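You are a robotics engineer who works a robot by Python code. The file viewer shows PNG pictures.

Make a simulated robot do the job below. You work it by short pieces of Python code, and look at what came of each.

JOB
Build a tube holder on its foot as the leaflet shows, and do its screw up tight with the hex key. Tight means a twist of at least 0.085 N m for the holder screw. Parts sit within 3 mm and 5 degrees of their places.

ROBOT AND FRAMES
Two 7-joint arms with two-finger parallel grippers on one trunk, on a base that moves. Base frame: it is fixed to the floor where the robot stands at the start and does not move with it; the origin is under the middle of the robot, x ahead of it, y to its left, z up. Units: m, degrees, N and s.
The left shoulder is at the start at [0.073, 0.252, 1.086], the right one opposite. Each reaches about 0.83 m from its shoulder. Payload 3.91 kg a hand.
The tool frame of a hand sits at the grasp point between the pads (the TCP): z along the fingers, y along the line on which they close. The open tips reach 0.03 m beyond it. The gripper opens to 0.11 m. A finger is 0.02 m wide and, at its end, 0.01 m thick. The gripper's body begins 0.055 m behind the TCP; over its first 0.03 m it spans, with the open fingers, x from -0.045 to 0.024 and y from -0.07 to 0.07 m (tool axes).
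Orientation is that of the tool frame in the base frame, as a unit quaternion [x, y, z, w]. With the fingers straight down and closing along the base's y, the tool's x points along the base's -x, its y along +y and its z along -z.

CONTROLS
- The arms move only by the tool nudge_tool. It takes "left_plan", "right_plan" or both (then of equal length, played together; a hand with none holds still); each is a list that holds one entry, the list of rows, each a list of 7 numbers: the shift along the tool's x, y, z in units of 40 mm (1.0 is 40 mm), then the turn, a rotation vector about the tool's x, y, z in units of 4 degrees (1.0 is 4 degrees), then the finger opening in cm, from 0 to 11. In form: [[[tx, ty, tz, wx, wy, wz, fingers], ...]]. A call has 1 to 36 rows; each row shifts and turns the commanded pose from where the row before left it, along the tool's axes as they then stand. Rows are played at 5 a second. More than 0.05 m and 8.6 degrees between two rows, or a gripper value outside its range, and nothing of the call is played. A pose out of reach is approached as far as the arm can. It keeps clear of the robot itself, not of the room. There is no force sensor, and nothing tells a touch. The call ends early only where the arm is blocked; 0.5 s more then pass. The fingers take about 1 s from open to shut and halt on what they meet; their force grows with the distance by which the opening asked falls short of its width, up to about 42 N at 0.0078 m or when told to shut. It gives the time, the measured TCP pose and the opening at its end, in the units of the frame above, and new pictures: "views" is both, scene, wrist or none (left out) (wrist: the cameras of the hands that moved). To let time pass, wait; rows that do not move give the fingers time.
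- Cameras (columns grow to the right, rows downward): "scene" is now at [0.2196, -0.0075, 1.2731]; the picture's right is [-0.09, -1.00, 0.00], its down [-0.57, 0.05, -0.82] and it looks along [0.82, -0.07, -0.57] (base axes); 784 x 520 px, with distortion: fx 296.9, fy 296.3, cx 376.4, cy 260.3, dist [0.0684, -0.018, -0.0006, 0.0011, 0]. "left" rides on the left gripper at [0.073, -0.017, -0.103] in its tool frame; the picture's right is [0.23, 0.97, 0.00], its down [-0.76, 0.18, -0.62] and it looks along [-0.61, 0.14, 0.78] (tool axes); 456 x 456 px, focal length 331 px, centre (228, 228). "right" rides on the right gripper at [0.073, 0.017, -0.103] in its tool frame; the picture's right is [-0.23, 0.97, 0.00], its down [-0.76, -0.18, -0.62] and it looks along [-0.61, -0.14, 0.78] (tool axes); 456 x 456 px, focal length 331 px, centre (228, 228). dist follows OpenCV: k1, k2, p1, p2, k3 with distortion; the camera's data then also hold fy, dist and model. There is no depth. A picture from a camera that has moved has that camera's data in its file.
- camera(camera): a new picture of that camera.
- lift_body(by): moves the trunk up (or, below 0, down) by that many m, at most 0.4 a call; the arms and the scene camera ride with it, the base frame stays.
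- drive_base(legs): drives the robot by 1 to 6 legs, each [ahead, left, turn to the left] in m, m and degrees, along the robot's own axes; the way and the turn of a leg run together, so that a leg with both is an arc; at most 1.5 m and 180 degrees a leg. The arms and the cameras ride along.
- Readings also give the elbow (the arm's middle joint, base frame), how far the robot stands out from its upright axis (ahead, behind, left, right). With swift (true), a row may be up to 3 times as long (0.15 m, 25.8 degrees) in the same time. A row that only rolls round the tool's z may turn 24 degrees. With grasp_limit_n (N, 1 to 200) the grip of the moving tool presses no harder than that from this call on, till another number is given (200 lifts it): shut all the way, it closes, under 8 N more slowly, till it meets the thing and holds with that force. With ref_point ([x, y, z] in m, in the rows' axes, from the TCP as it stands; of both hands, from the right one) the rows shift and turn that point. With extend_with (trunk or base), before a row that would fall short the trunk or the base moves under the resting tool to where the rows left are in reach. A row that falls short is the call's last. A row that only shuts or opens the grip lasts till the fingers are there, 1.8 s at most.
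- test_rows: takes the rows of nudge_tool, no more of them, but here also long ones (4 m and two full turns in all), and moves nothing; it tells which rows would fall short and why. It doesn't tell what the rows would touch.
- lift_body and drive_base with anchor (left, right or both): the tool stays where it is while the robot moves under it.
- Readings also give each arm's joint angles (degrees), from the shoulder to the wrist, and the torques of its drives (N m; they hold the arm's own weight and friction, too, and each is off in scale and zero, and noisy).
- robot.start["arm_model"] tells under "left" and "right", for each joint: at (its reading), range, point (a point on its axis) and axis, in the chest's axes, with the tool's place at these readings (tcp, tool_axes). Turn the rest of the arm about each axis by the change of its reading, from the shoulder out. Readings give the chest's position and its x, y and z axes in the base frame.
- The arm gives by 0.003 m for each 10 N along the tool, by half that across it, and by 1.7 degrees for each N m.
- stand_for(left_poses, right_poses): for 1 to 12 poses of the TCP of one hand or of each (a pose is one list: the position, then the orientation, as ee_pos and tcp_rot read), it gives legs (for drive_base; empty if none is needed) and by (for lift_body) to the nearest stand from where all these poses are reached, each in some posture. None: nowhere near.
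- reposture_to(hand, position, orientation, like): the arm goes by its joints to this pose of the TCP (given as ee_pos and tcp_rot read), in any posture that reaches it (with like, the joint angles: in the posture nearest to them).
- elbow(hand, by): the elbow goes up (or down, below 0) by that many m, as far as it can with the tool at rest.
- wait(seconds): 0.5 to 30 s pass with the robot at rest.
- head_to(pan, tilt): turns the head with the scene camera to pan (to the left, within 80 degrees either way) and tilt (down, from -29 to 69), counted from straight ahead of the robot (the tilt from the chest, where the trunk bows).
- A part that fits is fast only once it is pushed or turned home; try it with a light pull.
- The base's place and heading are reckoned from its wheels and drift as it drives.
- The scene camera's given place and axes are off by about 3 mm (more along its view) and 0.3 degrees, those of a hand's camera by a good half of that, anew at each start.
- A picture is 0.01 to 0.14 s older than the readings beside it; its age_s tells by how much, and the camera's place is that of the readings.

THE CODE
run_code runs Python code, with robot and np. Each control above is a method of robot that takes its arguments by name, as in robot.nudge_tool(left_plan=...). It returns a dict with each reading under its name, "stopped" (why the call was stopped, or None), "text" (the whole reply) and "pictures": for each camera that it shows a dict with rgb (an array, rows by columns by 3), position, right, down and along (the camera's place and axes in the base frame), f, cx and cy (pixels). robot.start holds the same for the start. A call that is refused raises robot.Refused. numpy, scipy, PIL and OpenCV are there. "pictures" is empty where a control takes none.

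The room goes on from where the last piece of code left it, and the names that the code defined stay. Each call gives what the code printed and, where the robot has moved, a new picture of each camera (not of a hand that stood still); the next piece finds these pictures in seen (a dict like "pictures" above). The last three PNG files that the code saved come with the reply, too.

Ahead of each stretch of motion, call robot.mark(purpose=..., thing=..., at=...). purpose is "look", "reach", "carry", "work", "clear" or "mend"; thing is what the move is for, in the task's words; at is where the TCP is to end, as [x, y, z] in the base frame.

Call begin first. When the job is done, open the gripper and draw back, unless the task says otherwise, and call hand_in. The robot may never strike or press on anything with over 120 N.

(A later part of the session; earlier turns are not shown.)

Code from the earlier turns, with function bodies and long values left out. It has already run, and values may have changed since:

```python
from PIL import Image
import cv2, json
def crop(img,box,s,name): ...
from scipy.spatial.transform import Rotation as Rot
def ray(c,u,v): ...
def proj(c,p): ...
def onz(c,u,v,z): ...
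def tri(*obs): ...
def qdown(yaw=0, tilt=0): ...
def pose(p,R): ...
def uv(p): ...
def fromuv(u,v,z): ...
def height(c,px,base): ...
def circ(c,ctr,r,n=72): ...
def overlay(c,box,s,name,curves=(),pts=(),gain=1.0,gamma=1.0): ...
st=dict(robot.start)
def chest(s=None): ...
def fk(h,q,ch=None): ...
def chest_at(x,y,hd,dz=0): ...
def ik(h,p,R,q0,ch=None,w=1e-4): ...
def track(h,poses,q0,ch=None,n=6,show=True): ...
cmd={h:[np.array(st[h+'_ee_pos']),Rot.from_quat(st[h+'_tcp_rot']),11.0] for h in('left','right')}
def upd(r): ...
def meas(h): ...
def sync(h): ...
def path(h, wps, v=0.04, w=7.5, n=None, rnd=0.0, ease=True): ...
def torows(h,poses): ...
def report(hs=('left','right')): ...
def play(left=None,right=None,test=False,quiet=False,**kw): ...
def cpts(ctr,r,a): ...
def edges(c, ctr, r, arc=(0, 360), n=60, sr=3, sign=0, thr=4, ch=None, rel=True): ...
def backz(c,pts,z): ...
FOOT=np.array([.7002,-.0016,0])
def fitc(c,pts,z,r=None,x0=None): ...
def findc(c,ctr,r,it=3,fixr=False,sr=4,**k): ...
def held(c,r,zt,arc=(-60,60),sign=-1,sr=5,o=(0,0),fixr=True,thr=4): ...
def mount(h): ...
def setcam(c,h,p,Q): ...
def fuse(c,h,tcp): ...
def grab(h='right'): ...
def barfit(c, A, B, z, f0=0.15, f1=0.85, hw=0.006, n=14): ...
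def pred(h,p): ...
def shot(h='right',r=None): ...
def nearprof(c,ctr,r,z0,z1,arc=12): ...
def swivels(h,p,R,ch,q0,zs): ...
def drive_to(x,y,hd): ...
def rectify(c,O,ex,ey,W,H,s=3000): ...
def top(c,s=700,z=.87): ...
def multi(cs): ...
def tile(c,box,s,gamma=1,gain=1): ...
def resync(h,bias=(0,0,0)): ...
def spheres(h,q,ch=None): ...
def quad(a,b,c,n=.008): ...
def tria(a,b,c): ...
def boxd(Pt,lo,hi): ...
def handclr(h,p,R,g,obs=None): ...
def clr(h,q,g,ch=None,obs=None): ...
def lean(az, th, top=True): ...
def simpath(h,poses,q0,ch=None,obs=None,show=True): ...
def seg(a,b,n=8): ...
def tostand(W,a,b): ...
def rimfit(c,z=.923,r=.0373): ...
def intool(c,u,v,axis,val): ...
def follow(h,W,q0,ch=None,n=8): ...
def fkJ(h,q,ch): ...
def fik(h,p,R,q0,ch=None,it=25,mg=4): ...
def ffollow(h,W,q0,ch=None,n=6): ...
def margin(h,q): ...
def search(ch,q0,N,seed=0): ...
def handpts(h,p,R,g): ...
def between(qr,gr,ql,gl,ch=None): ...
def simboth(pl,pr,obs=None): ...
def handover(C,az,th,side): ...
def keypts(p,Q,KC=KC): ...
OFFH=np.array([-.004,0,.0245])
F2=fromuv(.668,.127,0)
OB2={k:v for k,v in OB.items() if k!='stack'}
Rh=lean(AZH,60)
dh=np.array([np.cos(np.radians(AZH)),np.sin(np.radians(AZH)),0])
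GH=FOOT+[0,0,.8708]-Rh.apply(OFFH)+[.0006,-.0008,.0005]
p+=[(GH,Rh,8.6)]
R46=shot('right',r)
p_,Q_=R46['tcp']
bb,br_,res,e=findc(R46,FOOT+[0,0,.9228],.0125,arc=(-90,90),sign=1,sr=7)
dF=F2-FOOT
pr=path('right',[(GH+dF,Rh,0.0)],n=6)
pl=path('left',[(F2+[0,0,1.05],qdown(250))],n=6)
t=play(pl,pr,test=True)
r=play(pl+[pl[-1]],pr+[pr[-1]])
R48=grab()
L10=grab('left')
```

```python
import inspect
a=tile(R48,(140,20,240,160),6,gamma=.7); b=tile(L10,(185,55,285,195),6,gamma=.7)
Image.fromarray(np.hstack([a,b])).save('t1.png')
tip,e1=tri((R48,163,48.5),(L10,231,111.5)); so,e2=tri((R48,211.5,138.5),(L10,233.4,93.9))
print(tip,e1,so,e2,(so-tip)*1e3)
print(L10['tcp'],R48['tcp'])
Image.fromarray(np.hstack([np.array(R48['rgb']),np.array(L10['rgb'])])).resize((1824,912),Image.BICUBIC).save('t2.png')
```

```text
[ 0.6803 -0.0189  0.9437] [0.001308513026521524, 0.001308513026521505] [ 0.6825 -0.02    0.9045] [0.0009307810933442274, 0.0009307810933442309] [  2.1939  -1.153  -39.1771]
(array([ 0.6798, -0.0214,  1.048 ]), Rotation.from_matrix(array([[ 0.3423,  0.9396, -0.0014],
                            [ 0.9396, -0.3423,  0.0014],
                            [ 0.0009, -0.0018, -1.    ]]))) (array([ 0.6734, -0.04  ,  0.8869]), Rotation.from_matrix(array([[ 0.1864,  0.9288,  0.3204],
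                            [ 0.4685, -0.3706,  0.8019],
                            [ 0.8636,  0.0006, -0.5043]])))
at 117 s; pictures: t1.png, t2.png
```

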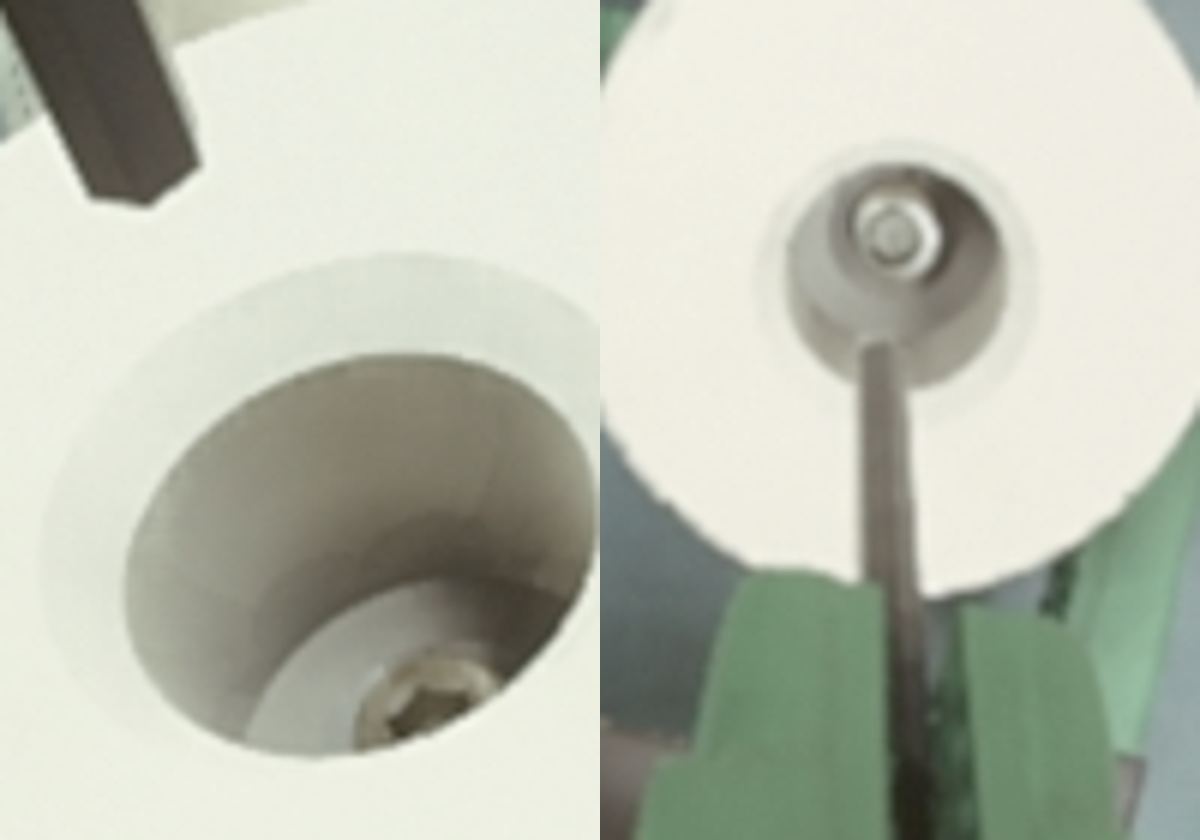

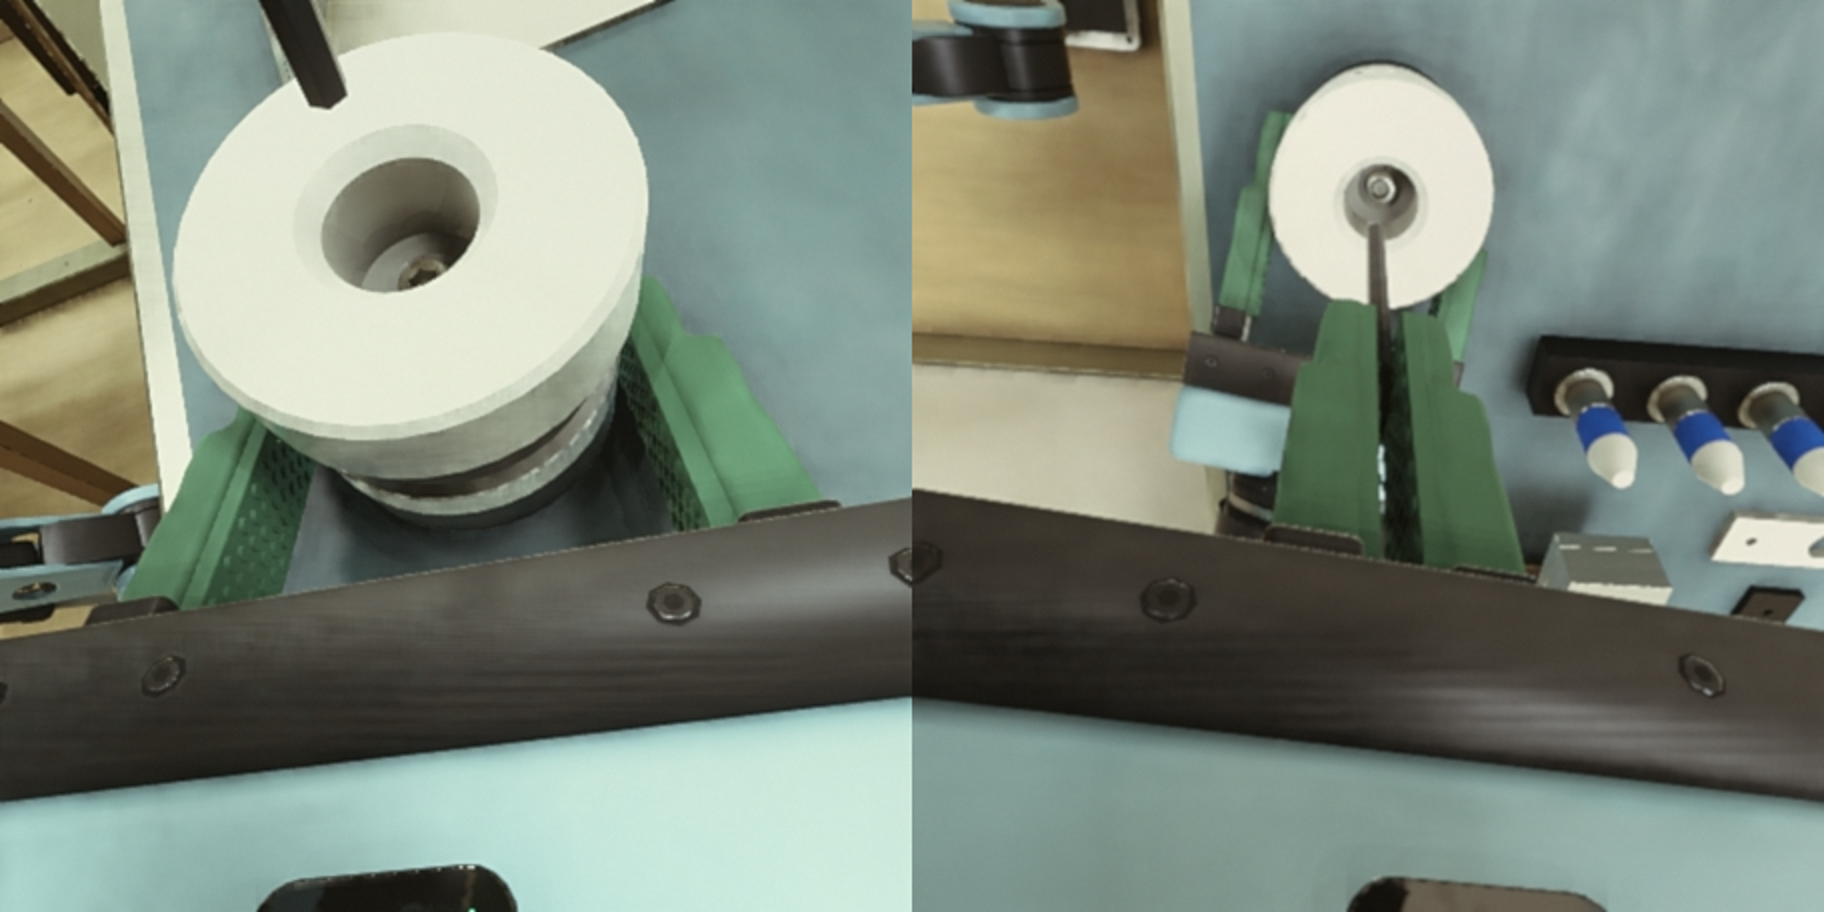

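```python
tip,e1=tri((R48,163,48.5),(L10,231.3,116)); so,e2=tri((R48,211.5,138.5),(L10,233.4,93.9))
print(tip,e1,so,e2,(so-tip)*1e3)
print('tip in left tool',L10['tcp'][1].inv().apply(tip-L10['tcp'][0]))
for z in (0.9437,0.946,0.949): print(z,onz(R48,163,48.5,z),onz(L10,231.3,116,z))
for z in (0.903,0.906,0.909): print(z,onz(R48,211.5,138.5,z),onz(L10,233.4,93.9,z))
```

```text
[ 0.6802 -0.0211  0.9454] [0.0014066965424872231, 0.0014066965424870974] [ 0.6825 -0.02    0.9045] [0.0009307810933442274, 0.0009307810933442309] [  2.3664   1.0735 -40.8572]
tip in left tool [0.0003 0.0004 0.1026]
0.9437 [ 0.679  -0.0188  0.9437] [ 0.6815 -0.0219  0.9437]
0.946 [ 0.6787 -0.0218  0.946 ] [ 0.6816 -0.021   0.946 ]
0.949 [ 0.6782 -0.0257  0.949 ] [ 0.6817 -0.02    0.949 ]
0.903 [ 0.6818 -0.0187  0.903 ] [ 0.6834 -0.0206  0.903 ]
0.906 [ 0.6814 -0.0211  0.906 ] [ 0.6835 -0.0197  0.906 ]
0.909 [ 0.6811 -0.0234  0.909 ] [ 0.6835 -0.0188  0.909 ]
at 117 s; pictures: none, as the robot has not moved
```

```python
def rect(c,ctr,half=0.009,n=540,gamma=.7,gain=1.0):
    g=np.linspace(-half,half,n)
    X,Y=np.meshgrid(g,-g)   # picture right=+x, up=+y
    P=np.stack([ctr[0]+X.ravel(),ctr[1]+Y.ravel(),np.full(X.size,ctr[2])],1)
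    q=proj(c,P).astype(np.float32)
    src=(255*np.clip(gain*np.asarray(c['rgb'],float)/255,0,1)**gamma).astype(np.uint8)
    return cv2.remap(src,q[:,0].reshape(n,n),q[:,1].reshape(n,n),cv2.INTER_CUBIC)
a=rect(R48,(0.6814,-0.0211,0.906));b=rect(L10,(0.6835,-0.0197,0.906));c_=rect(R48,(0.6787,-0.0218,0.946),gain=1.5)
Image.fromarray(np.hstack([a,b,c_])).save('t1.png')
```

```text
at 117 s; pictures: t1.png
```

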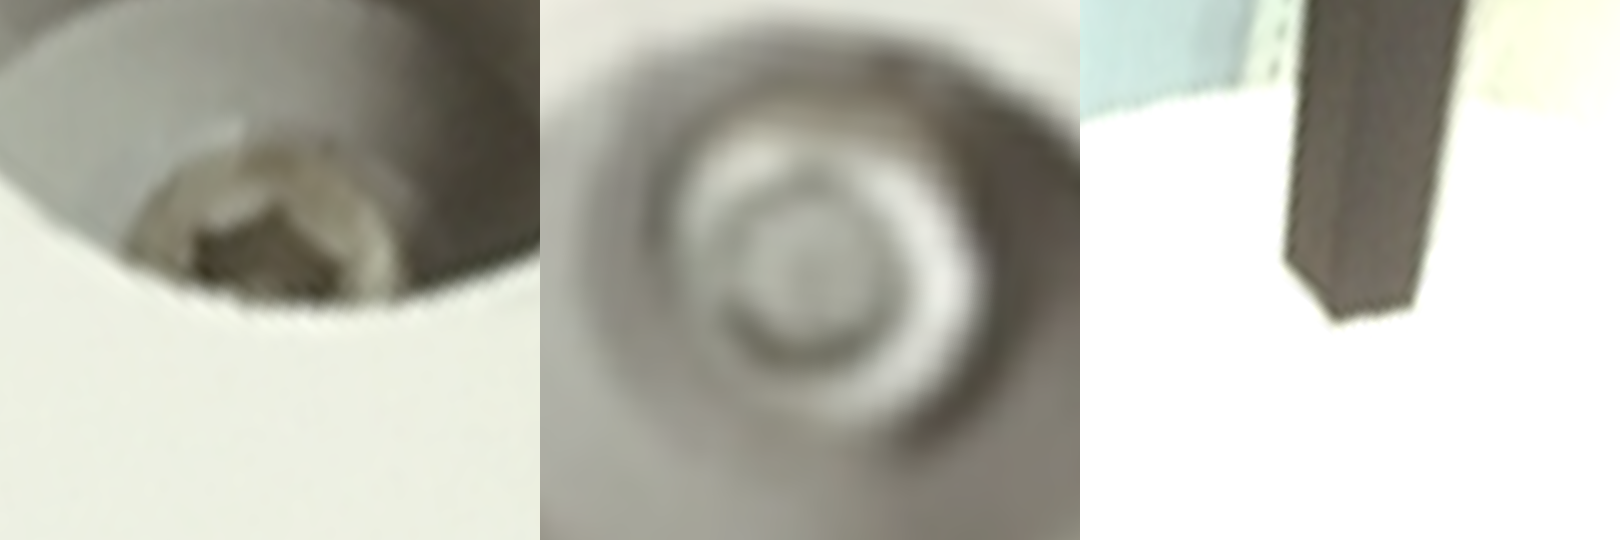

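```python
P1=cmd['left'][0]+np.array([0.0020,0.0006,-0.033])
robot.mark(purpose='reach',thing='holder screw (with the hex key)',at=[float(x) for x in P1])
r=play(left=path('left',[(P1,qdown(208),0)],v=0.008,w=7.5),views='wrist')
L11=shot('left',r); R49=shot('right')
a=tile(R49,(160,70,260,170),8,gamma=.7); b=tile(L11,(182,60,282,160),8,gamma=.7)
Image.fromarray(np.hstack([a,b])).save('t1.png')
```

```text
left p [ 0.6794 -0.0211  1.0168] dp mm [-2.2 -0.  -0.2] dR deg [0.33 0.08 0.02] w 0.004 q [148.2, -1.6, -100.3, 85.6, -61.5, 82.4, 119.3] elbow [0.6597, 0.2834, 1.2355] v 0.420 tq [11.91, 4.55, 9.02, -4.11, -0.26, 0.09, -0.13]
clock 119.1 base [0.2569, 0.1289, -8.5] out [0.507, 0.306, 0.309, 0.598] chest [0.3182, 0.1209, 1.097] stopped None
at 119 s; pictures: scene, left, t1.png
```

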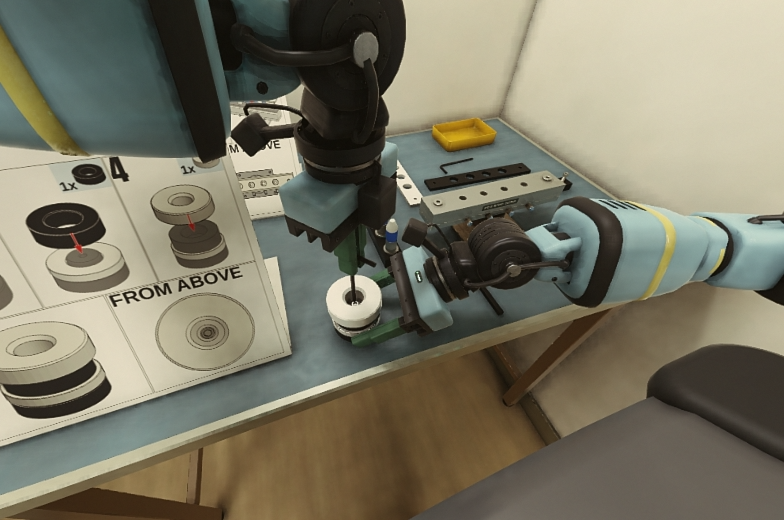

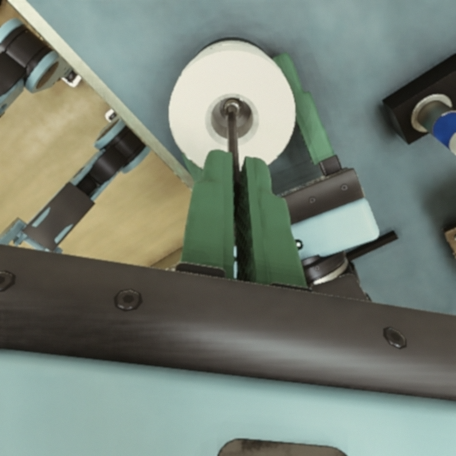

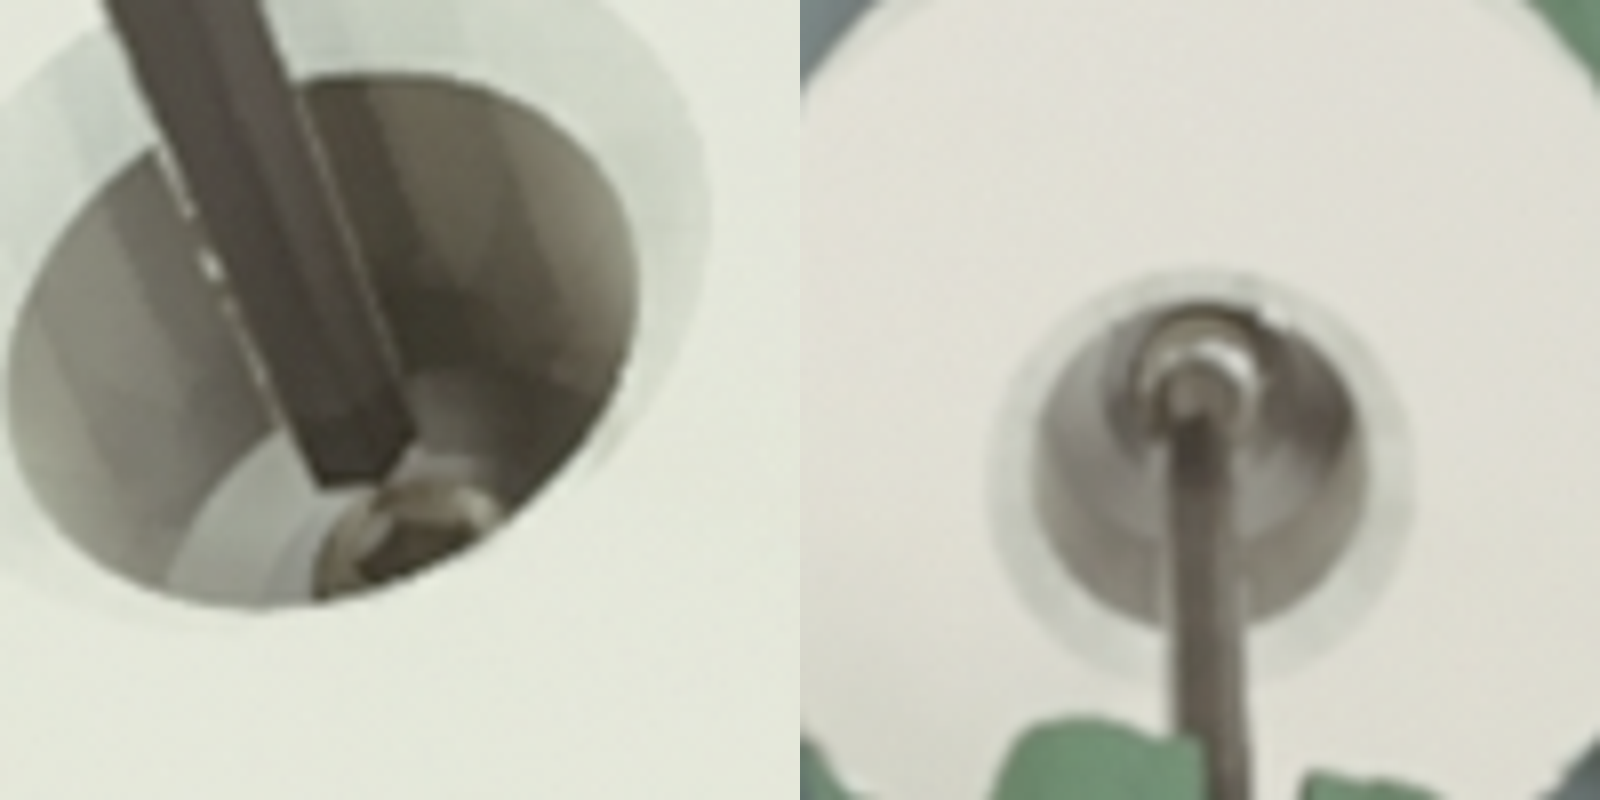

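```python
tip,e1=tri((R49,204.1,124.5),(L11,231.4,116)); so,e2=tri((R49,211.8,138.0),(L11,231.0,108))
print(tip,e1,so,e2,(so-tip)*1e3)
print(L11['tcp'][0],R49['tcp'][0])
a=rect(R49,(0.6814,-0.0211,0.906));b=rect(R49,(0.6814,-0.0211,0.906-(so-tip)[2]),gain=1.5)
Image.fromarray(np.hstack([a,b])).save('t1.png')
```

```text
[ 0.6814 -0.0216  0.9147] [0.0006803808709869649, 0.0006803808709871452] [ 0.6824 -0.0203  0.9049] [0.0007838028119939279, 0.0007838028119938326] [ 1.0001  1.3108 -9.827 ]
[ 0.6805 -0.0211  1.0165] [ 0.6733 -0.0399  0.887 ]
at 119 s; pictures: t1.png
```

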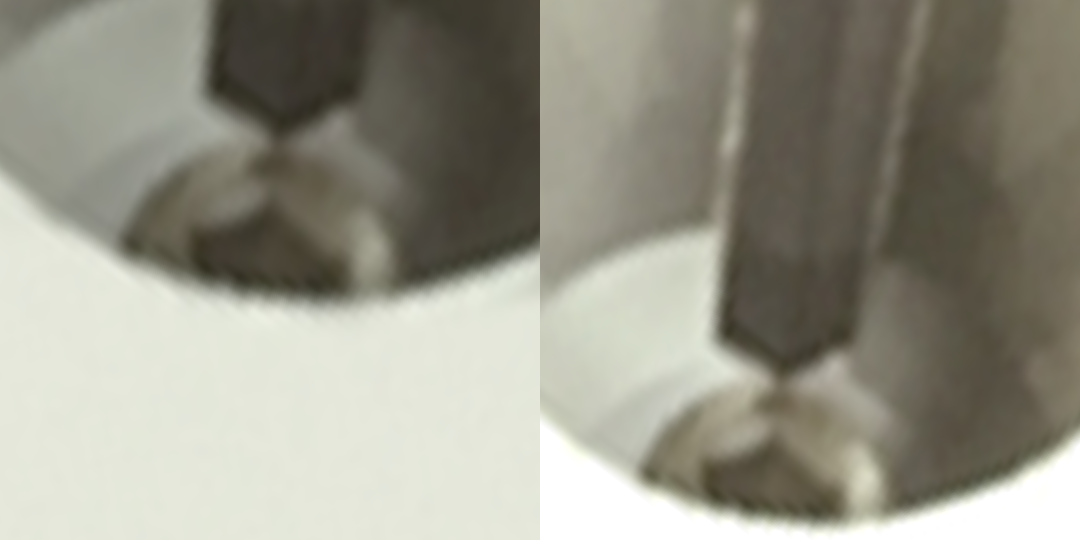

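```python
P2=P1+np.array([0.0003,0.0009,-0.0075])
robot.mark(purpose='reach',thing='holder screw (with the hex key)',at=[float(x) for x in P2])
r=play(left=path('left',[(P2,qdown(208),0)],n=3),views='wrist')
L12=shot('left',r); R50=shot('right')
def two(Rc,Lc,name='t1.png'):
    a=tile(Rc,(170,85,250,165),10,gamma=.6); b=tile(Lc,(192,70,272,150),10,gamma=.7)
    Image.fromarray(np.hstack([a,b])).save(name)
two(R50,L12); print(L12['tcp'][0])
```

```text
left p [ 0.6804 -0.022   1.0088] dp mm [-1.5 -1.8 -0.7] dR deg [0.33 0.08 0.13] w 0.004 q [147.6, -1.7, -100.8, 86.2, -62.1, 81.6, 119.7] elbow [0.6628, 0.2859, 1.2312] v 0.424 tq [11.84, 3.86, 8.57, -3.93, -0.23, -0.06, -0.09]
clock 120.0 base [0.2569, 0.129, -8.5] out [0.507, 0.306, 0.309, 0.598] chest [0.3182, 0.1209, 1.097] stopped None
[ 0.6809 -0.022   1.0083]
at 120 s; pictures: scene, left, t1.png
```

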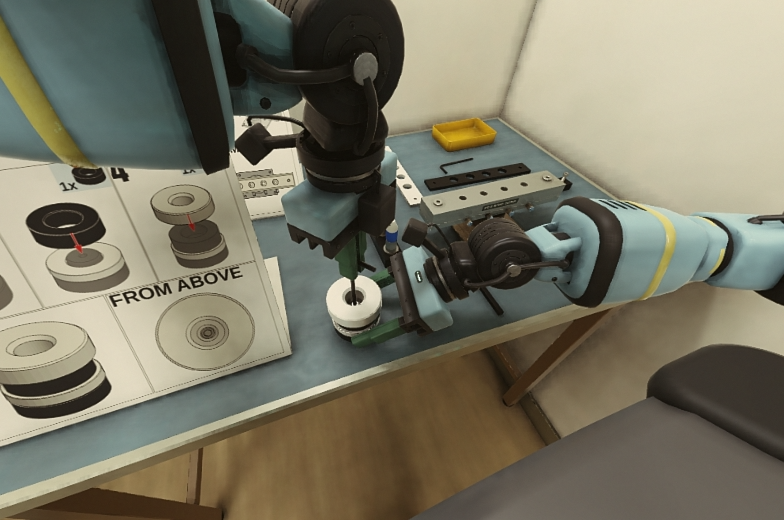

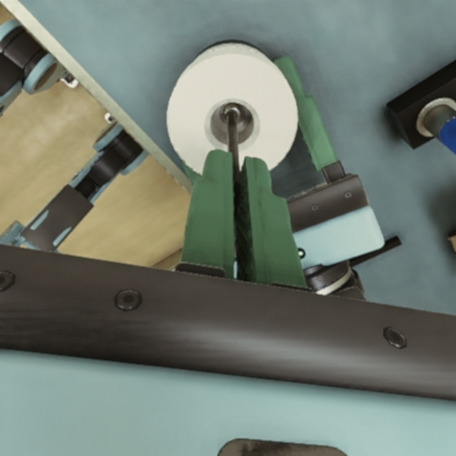

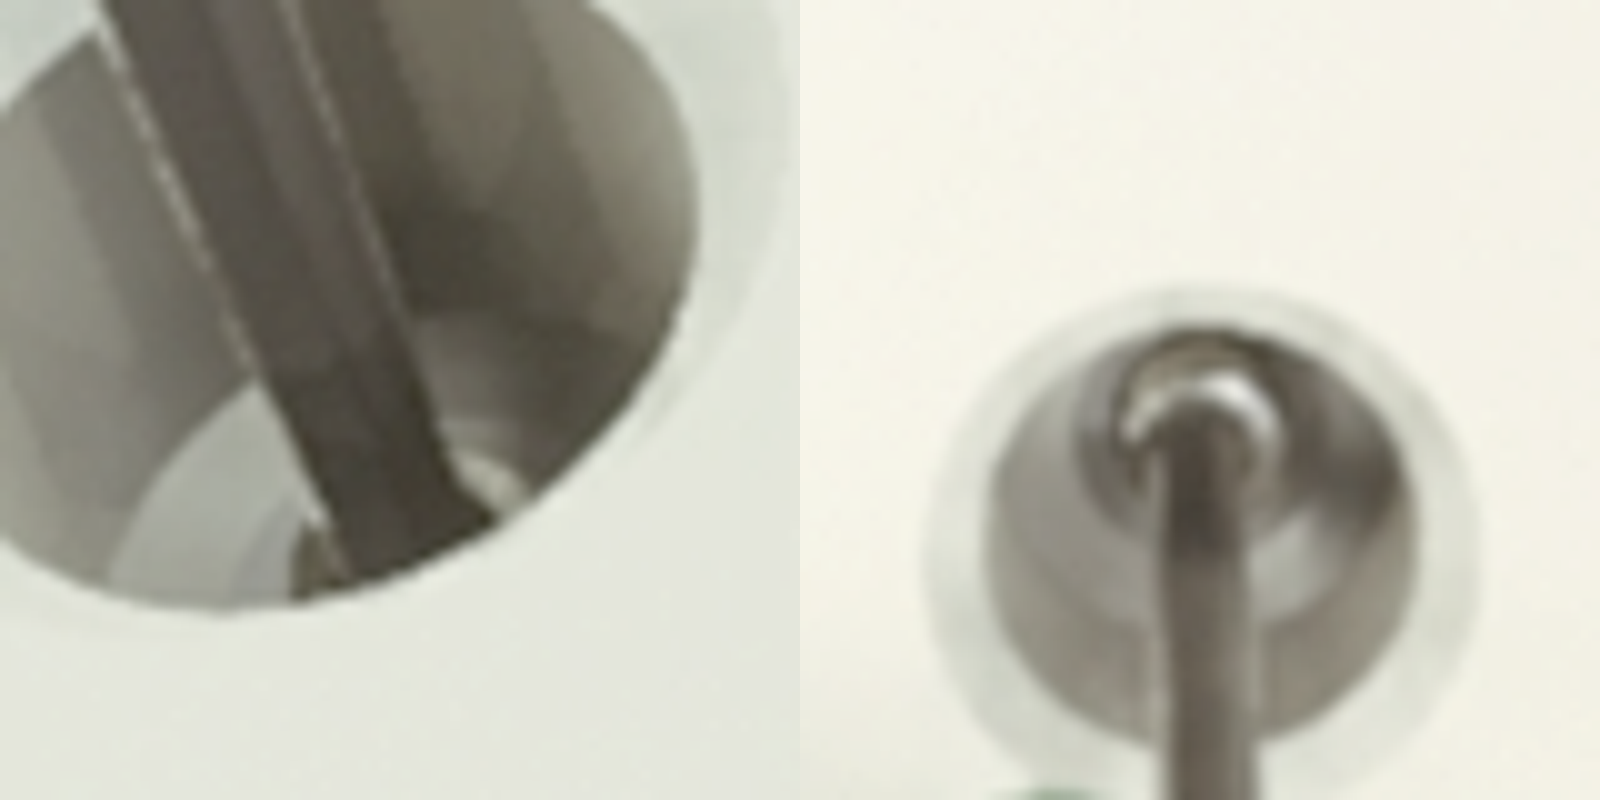

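```python
P3=P2+np.array([0.0006,0.0004,-0.0065])
robot.mark(purpose='work',thing='holder screw (seat the hex key)',at=[float(x) for x in P3])
r=play(left=path('left',[(P3,qdown(208),0)],n=4),views='wrist')
L13=shot('left',r); R51=shot('right')
two(R51,L13); print(L13['tcp'][0])
```

```text
left p [ 0.6817 -0.0215  1.0064] dp mm [-0.8 -1.7  3.4] dR deg [ 0.25 -0.06  0.13] w 0.004 q [147.4, -1.6, -100.9, 86.3, -62.3, 81.4, 119.7] elbow [0.6623, 0.2839, 1.2324] v 0.421 tq [9.24, 2.36, 4.9, -2.96, -0.35, -0.13, -0.1]
clock 120.9 base [0.2569, 0.129, -8.5] out [0.507, 0.307, 0.309, 0.598] chest [0.3176, 0.1212, 1.0972] stopped None
[ 0.6816 -0.0209  1.0063]
at 121 s; pictures: scene, t1.png
```

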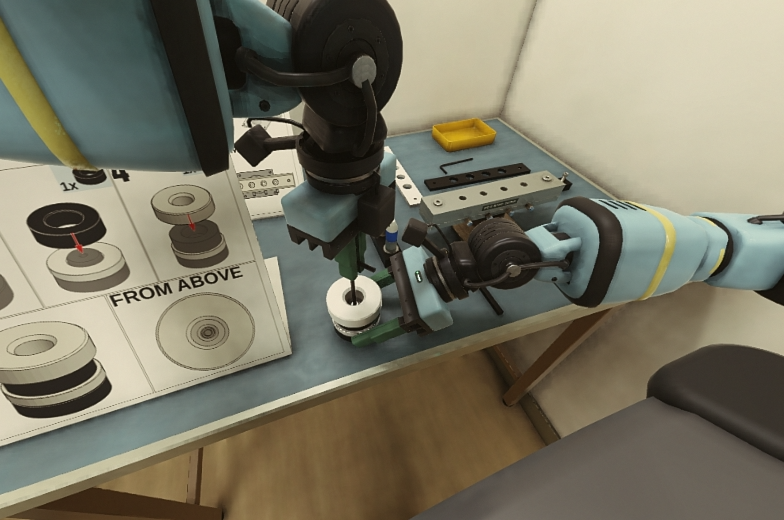

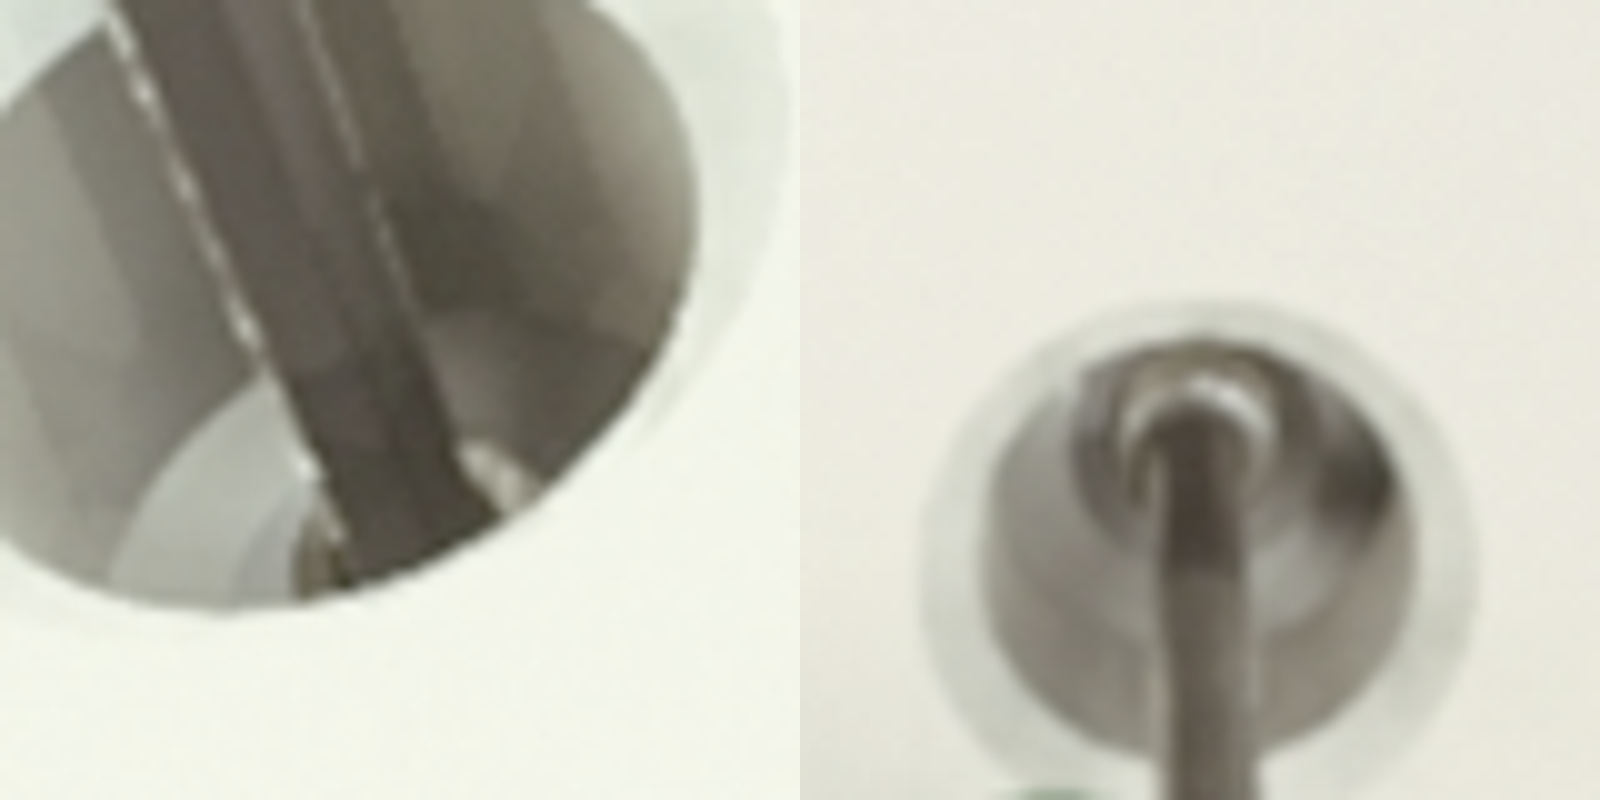

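```python
for c in (R48,R51):
    ctr,rr,res,e=findc(c,[F2[0],F2[1],0.9228],0.0125)
    print(ctr,rr,res)
def rollrows(h,dyaw,step=20,dp=(0,0,0),ease=True):
    p,R,g=cmd[h];N=int(np.ceil(abs(dyaw)/step+(1.0 if ease else 0)))
    wt=np.ones(N)
    if ease and N>=3: wt[0]=.5;wt[-1]=.5
    s=np.cumsum(wt)/wt.sum()
    return [(p+np.array(dp)*x,Rot.from_euler('z',dyaw*x,degrees=True)*R,g) for x in s]
play(left=rollrows('left',-270),test=True);
play(left=rollrows('left',-285),test=True);
print(robot.start['arm_model']['left'] if 0 else '')
```

```text
[ 0.6808 -0.0227  0.9228] 0.012485281092168694 0.02739944216239177
[ 0.6806 -0.0224  0.9228] 0.01251293145128589 0.030474368644474274
15 rows: every row is in reach
16 rows: every row is in reach
at 121 s; pictures: scene
```

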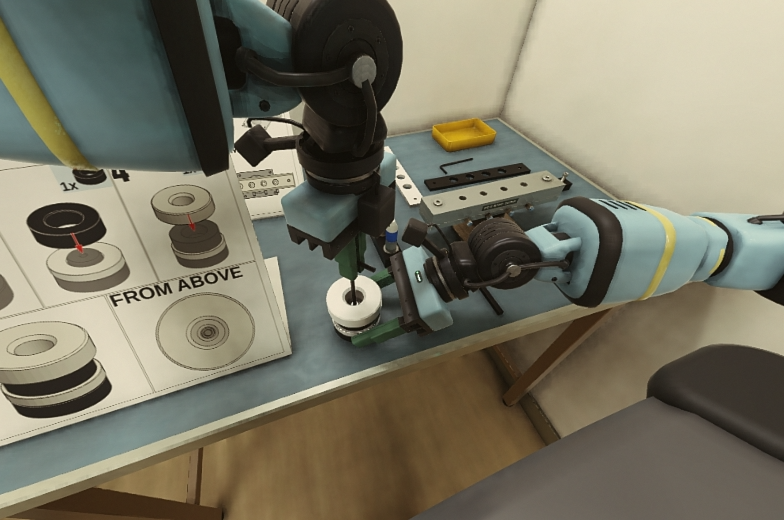

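```python
AX=np.array([0.6807,-0.0225])
cur=[]
for z,rr in ((0.9228,0.0125),(0.902,0.0125),(0.899,0.0125),(0.896,0.0125),(0.908,0.0047)):
    cur.append(circ(R48,[AX[0],AX[1],z],rr,n=90))
overlay(R48,(150,70,250,160),10,'t1.png',curves=cur,gamma=.7)
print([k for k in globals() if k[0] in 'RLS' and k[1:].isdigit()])
```

```text
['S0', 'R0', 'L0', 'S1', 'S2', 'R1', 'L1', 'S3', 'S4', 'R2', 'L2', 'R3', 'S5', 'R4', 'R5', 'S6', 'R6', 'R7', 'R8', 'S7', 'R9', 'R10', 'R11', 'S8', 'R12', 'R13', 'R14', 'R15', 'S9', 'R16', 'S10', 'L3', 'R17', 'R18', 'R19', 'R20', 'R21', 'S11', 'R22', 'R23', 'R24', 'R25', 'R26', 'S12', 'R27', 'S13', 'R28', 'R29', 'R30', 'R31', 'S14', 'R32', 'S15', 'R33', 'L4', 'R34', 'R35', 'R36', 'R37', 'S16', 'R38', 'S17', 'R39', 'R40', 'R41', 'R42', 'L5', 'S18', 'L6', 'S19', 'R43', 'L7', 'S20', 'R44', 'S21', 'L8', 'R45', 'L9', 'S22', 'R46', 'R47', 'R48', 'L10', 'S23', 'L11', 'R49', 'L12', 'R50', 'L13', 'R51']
at 121 s; pictures: t1.png
```

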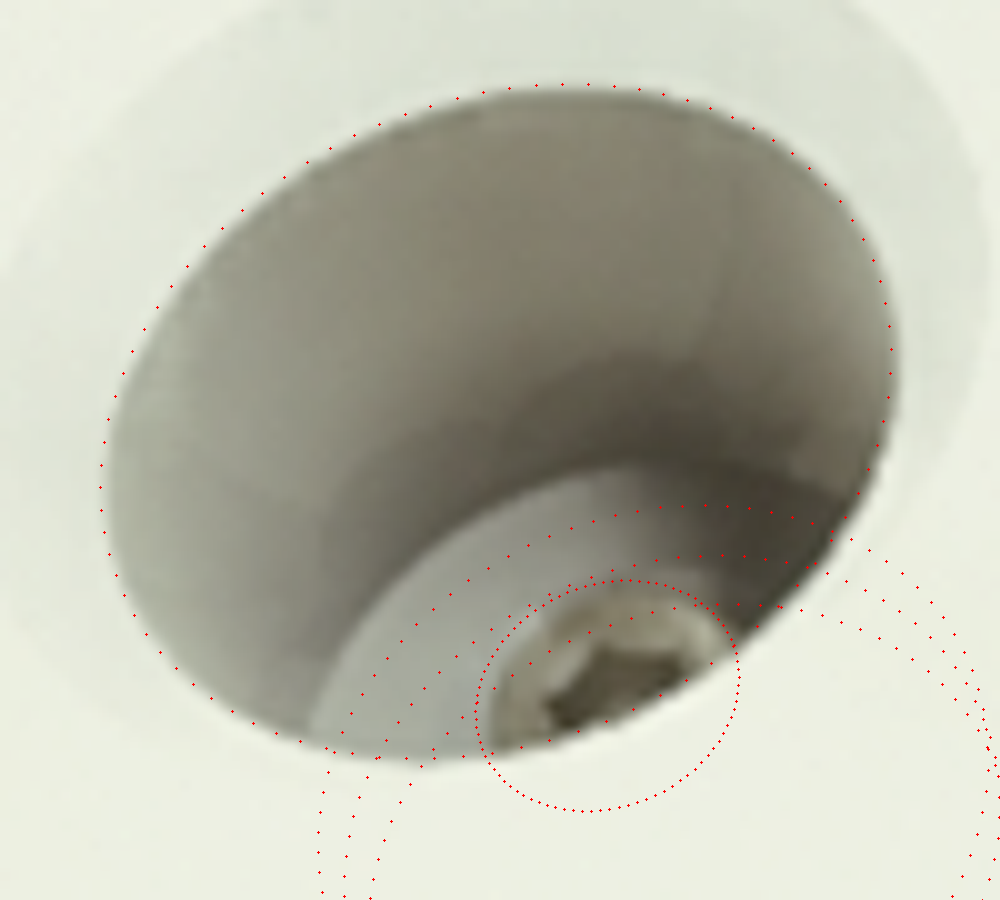

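```python
LOG=[]
def note_state(tag):
    c=shot('left');p,R=c['tcp'];x=R.apply([1,0,0]);yaw=np.degrees(np.arctan2(-x[1],-x[0]))
    LOG.append((tag,p.copy(),yaw,list(st['left_joint torques']),st['left_gripper_width'],st['left_joint angles'][6]))
    print(tag,'tcp',np.round(p,4),'cmd',np.round(cmd['left'][0],4),'yaw %.1f'%yaw,'J7',st['left_joint angles'][6],'tq',st['left_joint torques'],'w',st['left_gripper_width'],'| R tq',st['right_joint torques'],'w',st['right_gripper_width'])
    return c
note_state('seated')
robot.mark(purpose='work',thing='holder screw (turn it in with the hex key)',at=[float(x) for x in cmd['left'][0]])
r=play(left=rollrows('left',-270,step=18))
L14=note_state('stroke 1'); R52=shot('right')
two(R52,L14)
```

```text
seated tcp [ 0.6816 -0.0209  1.0063] cmd [ 0.6825 -0.0198  1.003 ] yaw -151.9 J7 119.7 tq [9.24, 2.36, 4.9, -2.96, -0.35, -0.13, -0.1] w 0.004 | R tq [15.52, 2.62, 8.63, 4.04, 0.49, -1.27, -0.13] w 0.0678
left p [ 0.6807 -0.0208  1.0048] dp mm [-1.8 -1.   1.8] dR deg [-0.16 -0.04 -0.16] w 0.004 q [128.0, -1.1, -80.8, 86.8, -82.8, 99.3, -144.6] elbow [0.6917, 0.2851, 1.1412] v 0.429 tq [11.33, 0.86, 8.58, -2.19, -0.26, 0.04, -0.15]
clock 124.5 base [0.2568, 0.129, -8.5] out [0.495, 0.305, 0.308, 0.598] chest [0.3176, 0.1194, 1.1009] stopped None
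stroke 1 tcp [ 0.681  -0.021   1.0044] cmd [ 0.6825 -0.0198  1.003 ] yaw -62.2 J7 -144.6 tq [11.33, 0.86, 8.58, -2.19, -0.26, 0.04, -0.15] w 0.004 | R tq [16.08, 3.11, 8.6, 3.52, 0.4, -1.19, -0.1] w 0.0678
at 124 s; pictures: scene, left, t1.png
```

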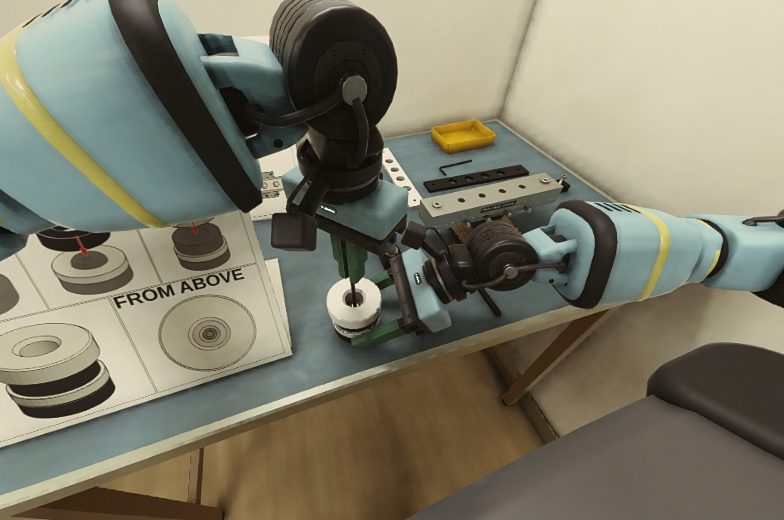

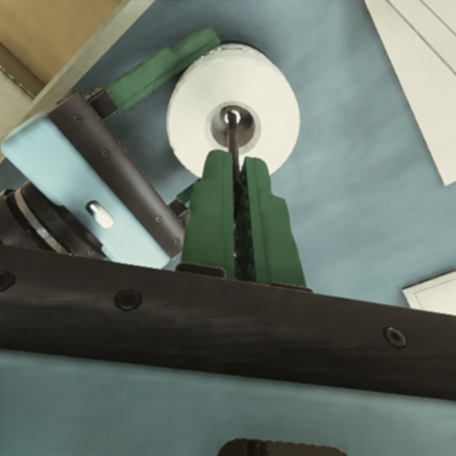

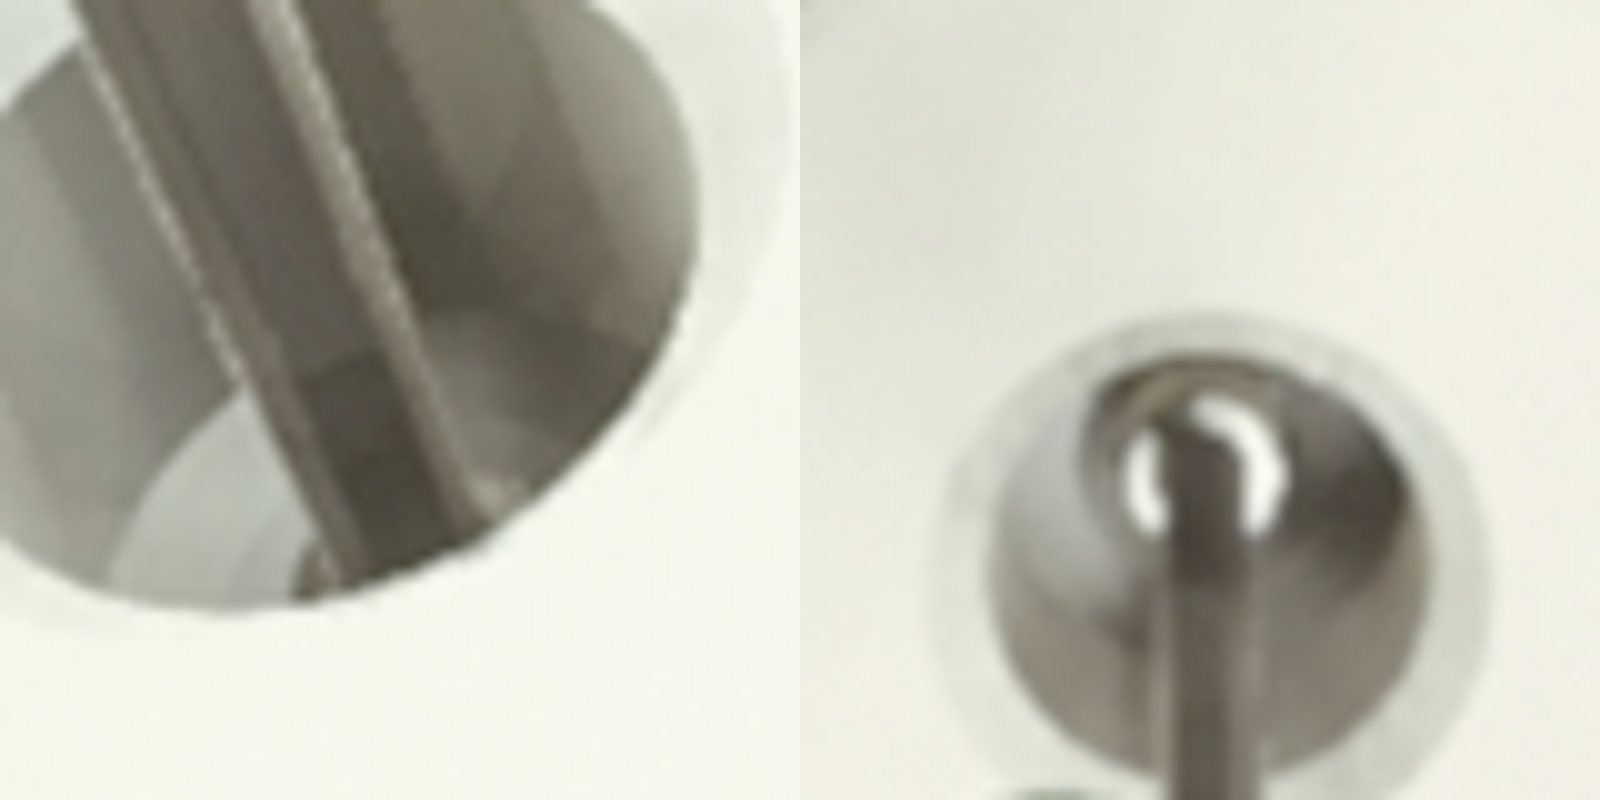

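```python
def vrows(h,p2,n):
    p,R,g=cmd[h];return [(p+(np.array(p2)-p)*(i+1)/n,R,g) for i in range(n)]
def chain(h,*steps):
    keep=list(cmd[h]);out=[]
    for f in steps:
        x=f();out+=x;cmd[h]=list(x[-1])
    cmd[h]=keep;return out
XY=np.array([0.6820,-0.0203])
pl=chain('left',lambda:vrows('left',[*XY,1.0120],2),lambda:rollrows('left',300,step=23))
robot.mark(purpose='work',thing='holder screw (lift the hex key and roll back for the next stroke)',at=[float(x) for x in pl[-1][0]])
r=play(left=pl)
L15=note_state('back 1'); R53=shot('right')
two(R53,L15)
```

```text
left p [ 0.6809 -0.0203  1.0116] dp mm [-1.1  0.  -0.4] dR deg [-0.06  0.1  -0.  ] w 0.004 q [148.3, -1.5, -102.2, 86.5, -60.8, 80.1, 148.9] elbow [0.6596, 0.2837, 1.2372] v 0.421 tq [11.98, 4.55, 8.81, -4.03, -0.22, -0.05, -0.18]
clock 128.2 base [0.2569, 0.1289, -8.5] out [0.496, 0.305, 0.309, 0.598] chest [0.3188, 0.121, 1.0997] stopped None
back 1 tcp [ 0.6804 -0.0204  1.0111] cmd [ 0.682  -0.0203  1.012 ] yaw -122.0 J7 148.9 tq [11.98, 4.55, 8.81, -4.03, -0.22, -0.05, -0.18] w 0.004 | R tq [16.56, 2.89, 8.44, 3.52, 0.31, -1.26, -0.01] w 0.0678
at 128 s; pictures: scene, left, t1.png
```

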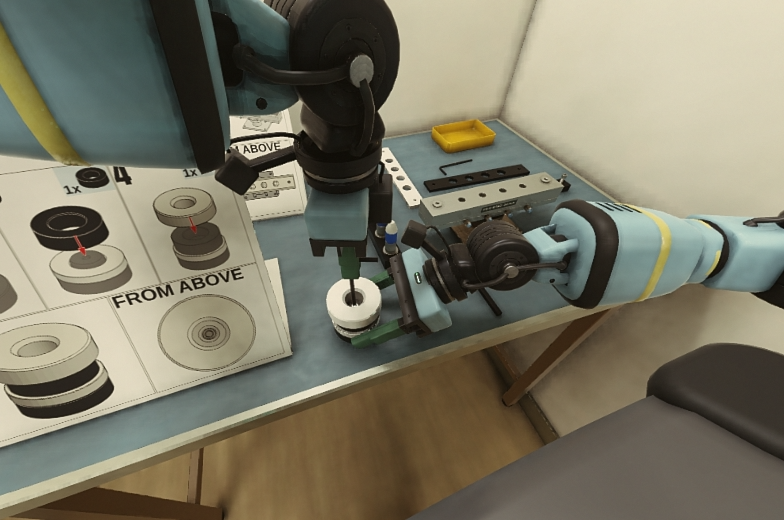

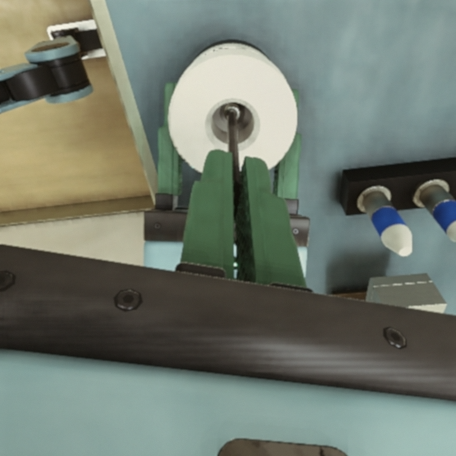

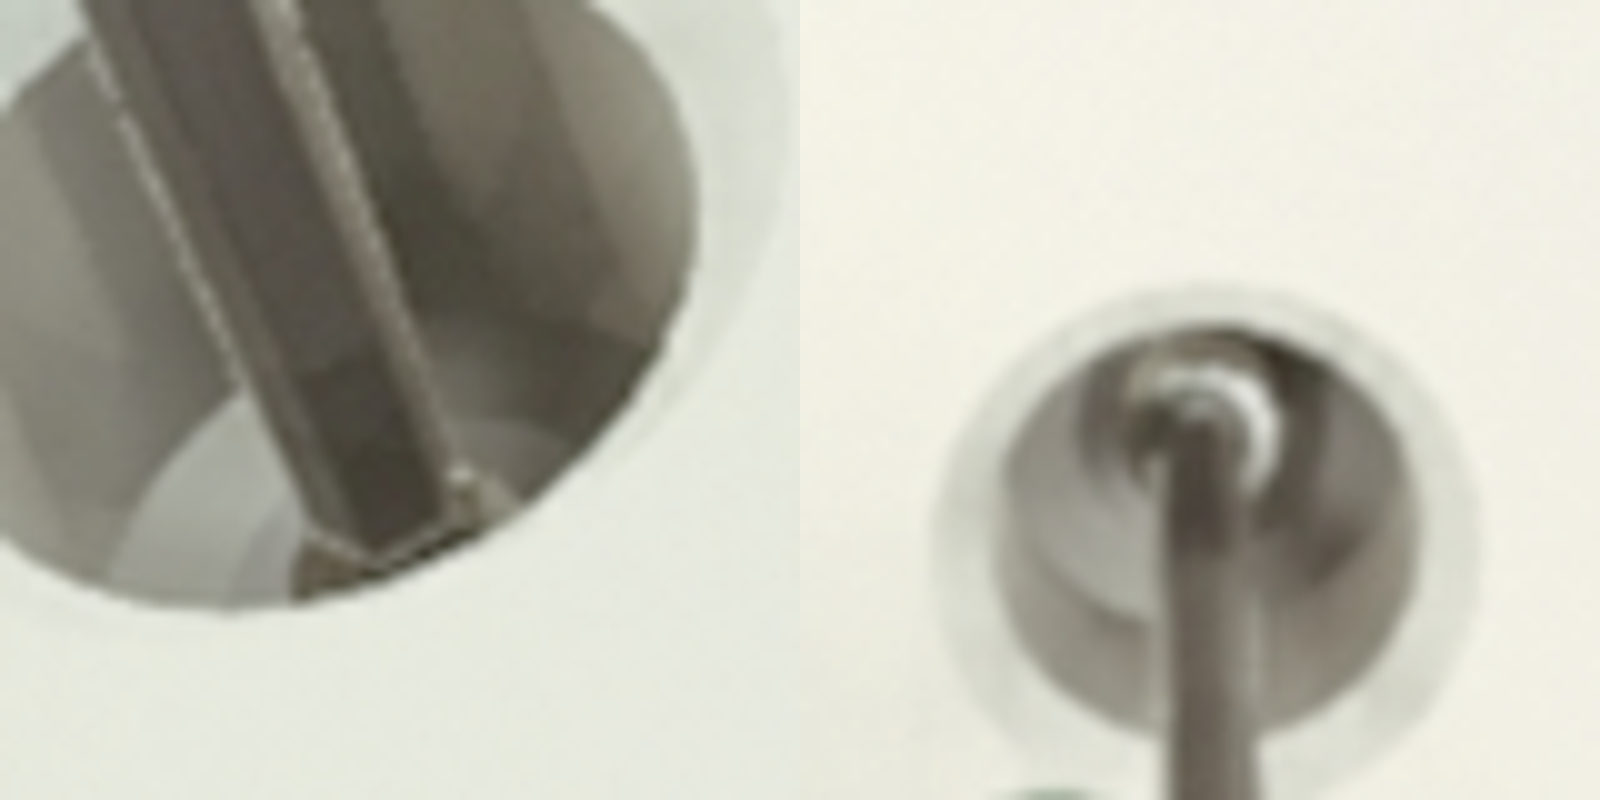

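```python
def tqs(n=6):
    a=[]
    for i in range(n):
        r=robot.camera(camera='left')
        if 'left_joint torques' in r: a.append([r['left_joint torques'][6],r['left_gripper_width']])
    return np.array(a)
print(tqs().T)
robot.mark(purpose='work',thing='holder screw (turn it in with the hex key)',at=[float(XY[0]),float(XY[1]),1.0012])
r=play(left=vrows('left',[*XY,1.0012],3),quiet=True)
c=note_state('seated 2')
if c['tcp'][0][2]<1.0056:
    for k in range(2):
        r=play(left=rollrows('left',-75,step=19),quiet=True)
        c=note_state('stroke 2.%d'%k)
        if st['left_joint torques'][6]<-0.24 or st['left_gripper_width']>0.0046: break
L16=c;R54=shot('right');two(R54,L16)
```

```text
[]
seated 2 tcp [ 0.6806 -0.0206  1.0041] cmd [ 0.682  -0.0203  1.0012] yaw -122.1 J7 149.2 tq [10.14, 2.56, 6.4, -3.01, 0.07, -0.36, -0.08] w 0.004 | R tq [15.63, 2.41, 8.34, 3.58, 0.36, -1.3, -0.12] w 0.0678
stroke 2.0 tcp [ 0.68   -0.0216  1.0029] cmd [ 0.682  -0.0203  1.0012] yaw 163.1 J7 77.7 tq [10.07, 2.92, 7.03, -3.13, -0.86, -0.64, -0.15] w 0.004 | R tq [16.07, 1.73, 8.6, 4.03, 0.4, -1.22, -0.09] w 0.0678
stroke 2.1 tcp [ 0.6795 -0.0209  1.0033] cmd [ 0.682  -0.0203  1.0012] yaw 88.2 J7 4.5 tq [10.38, 1.51, 6.98, -2.68, -0.33, -0.43, -0.15] w 0.004 | R tq [15.38, 1.94, 7.98, 4.08, 0.51, -1.09, -0.12] w 0.0678
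at 132 s; pictures: scene, left, t1.png
```

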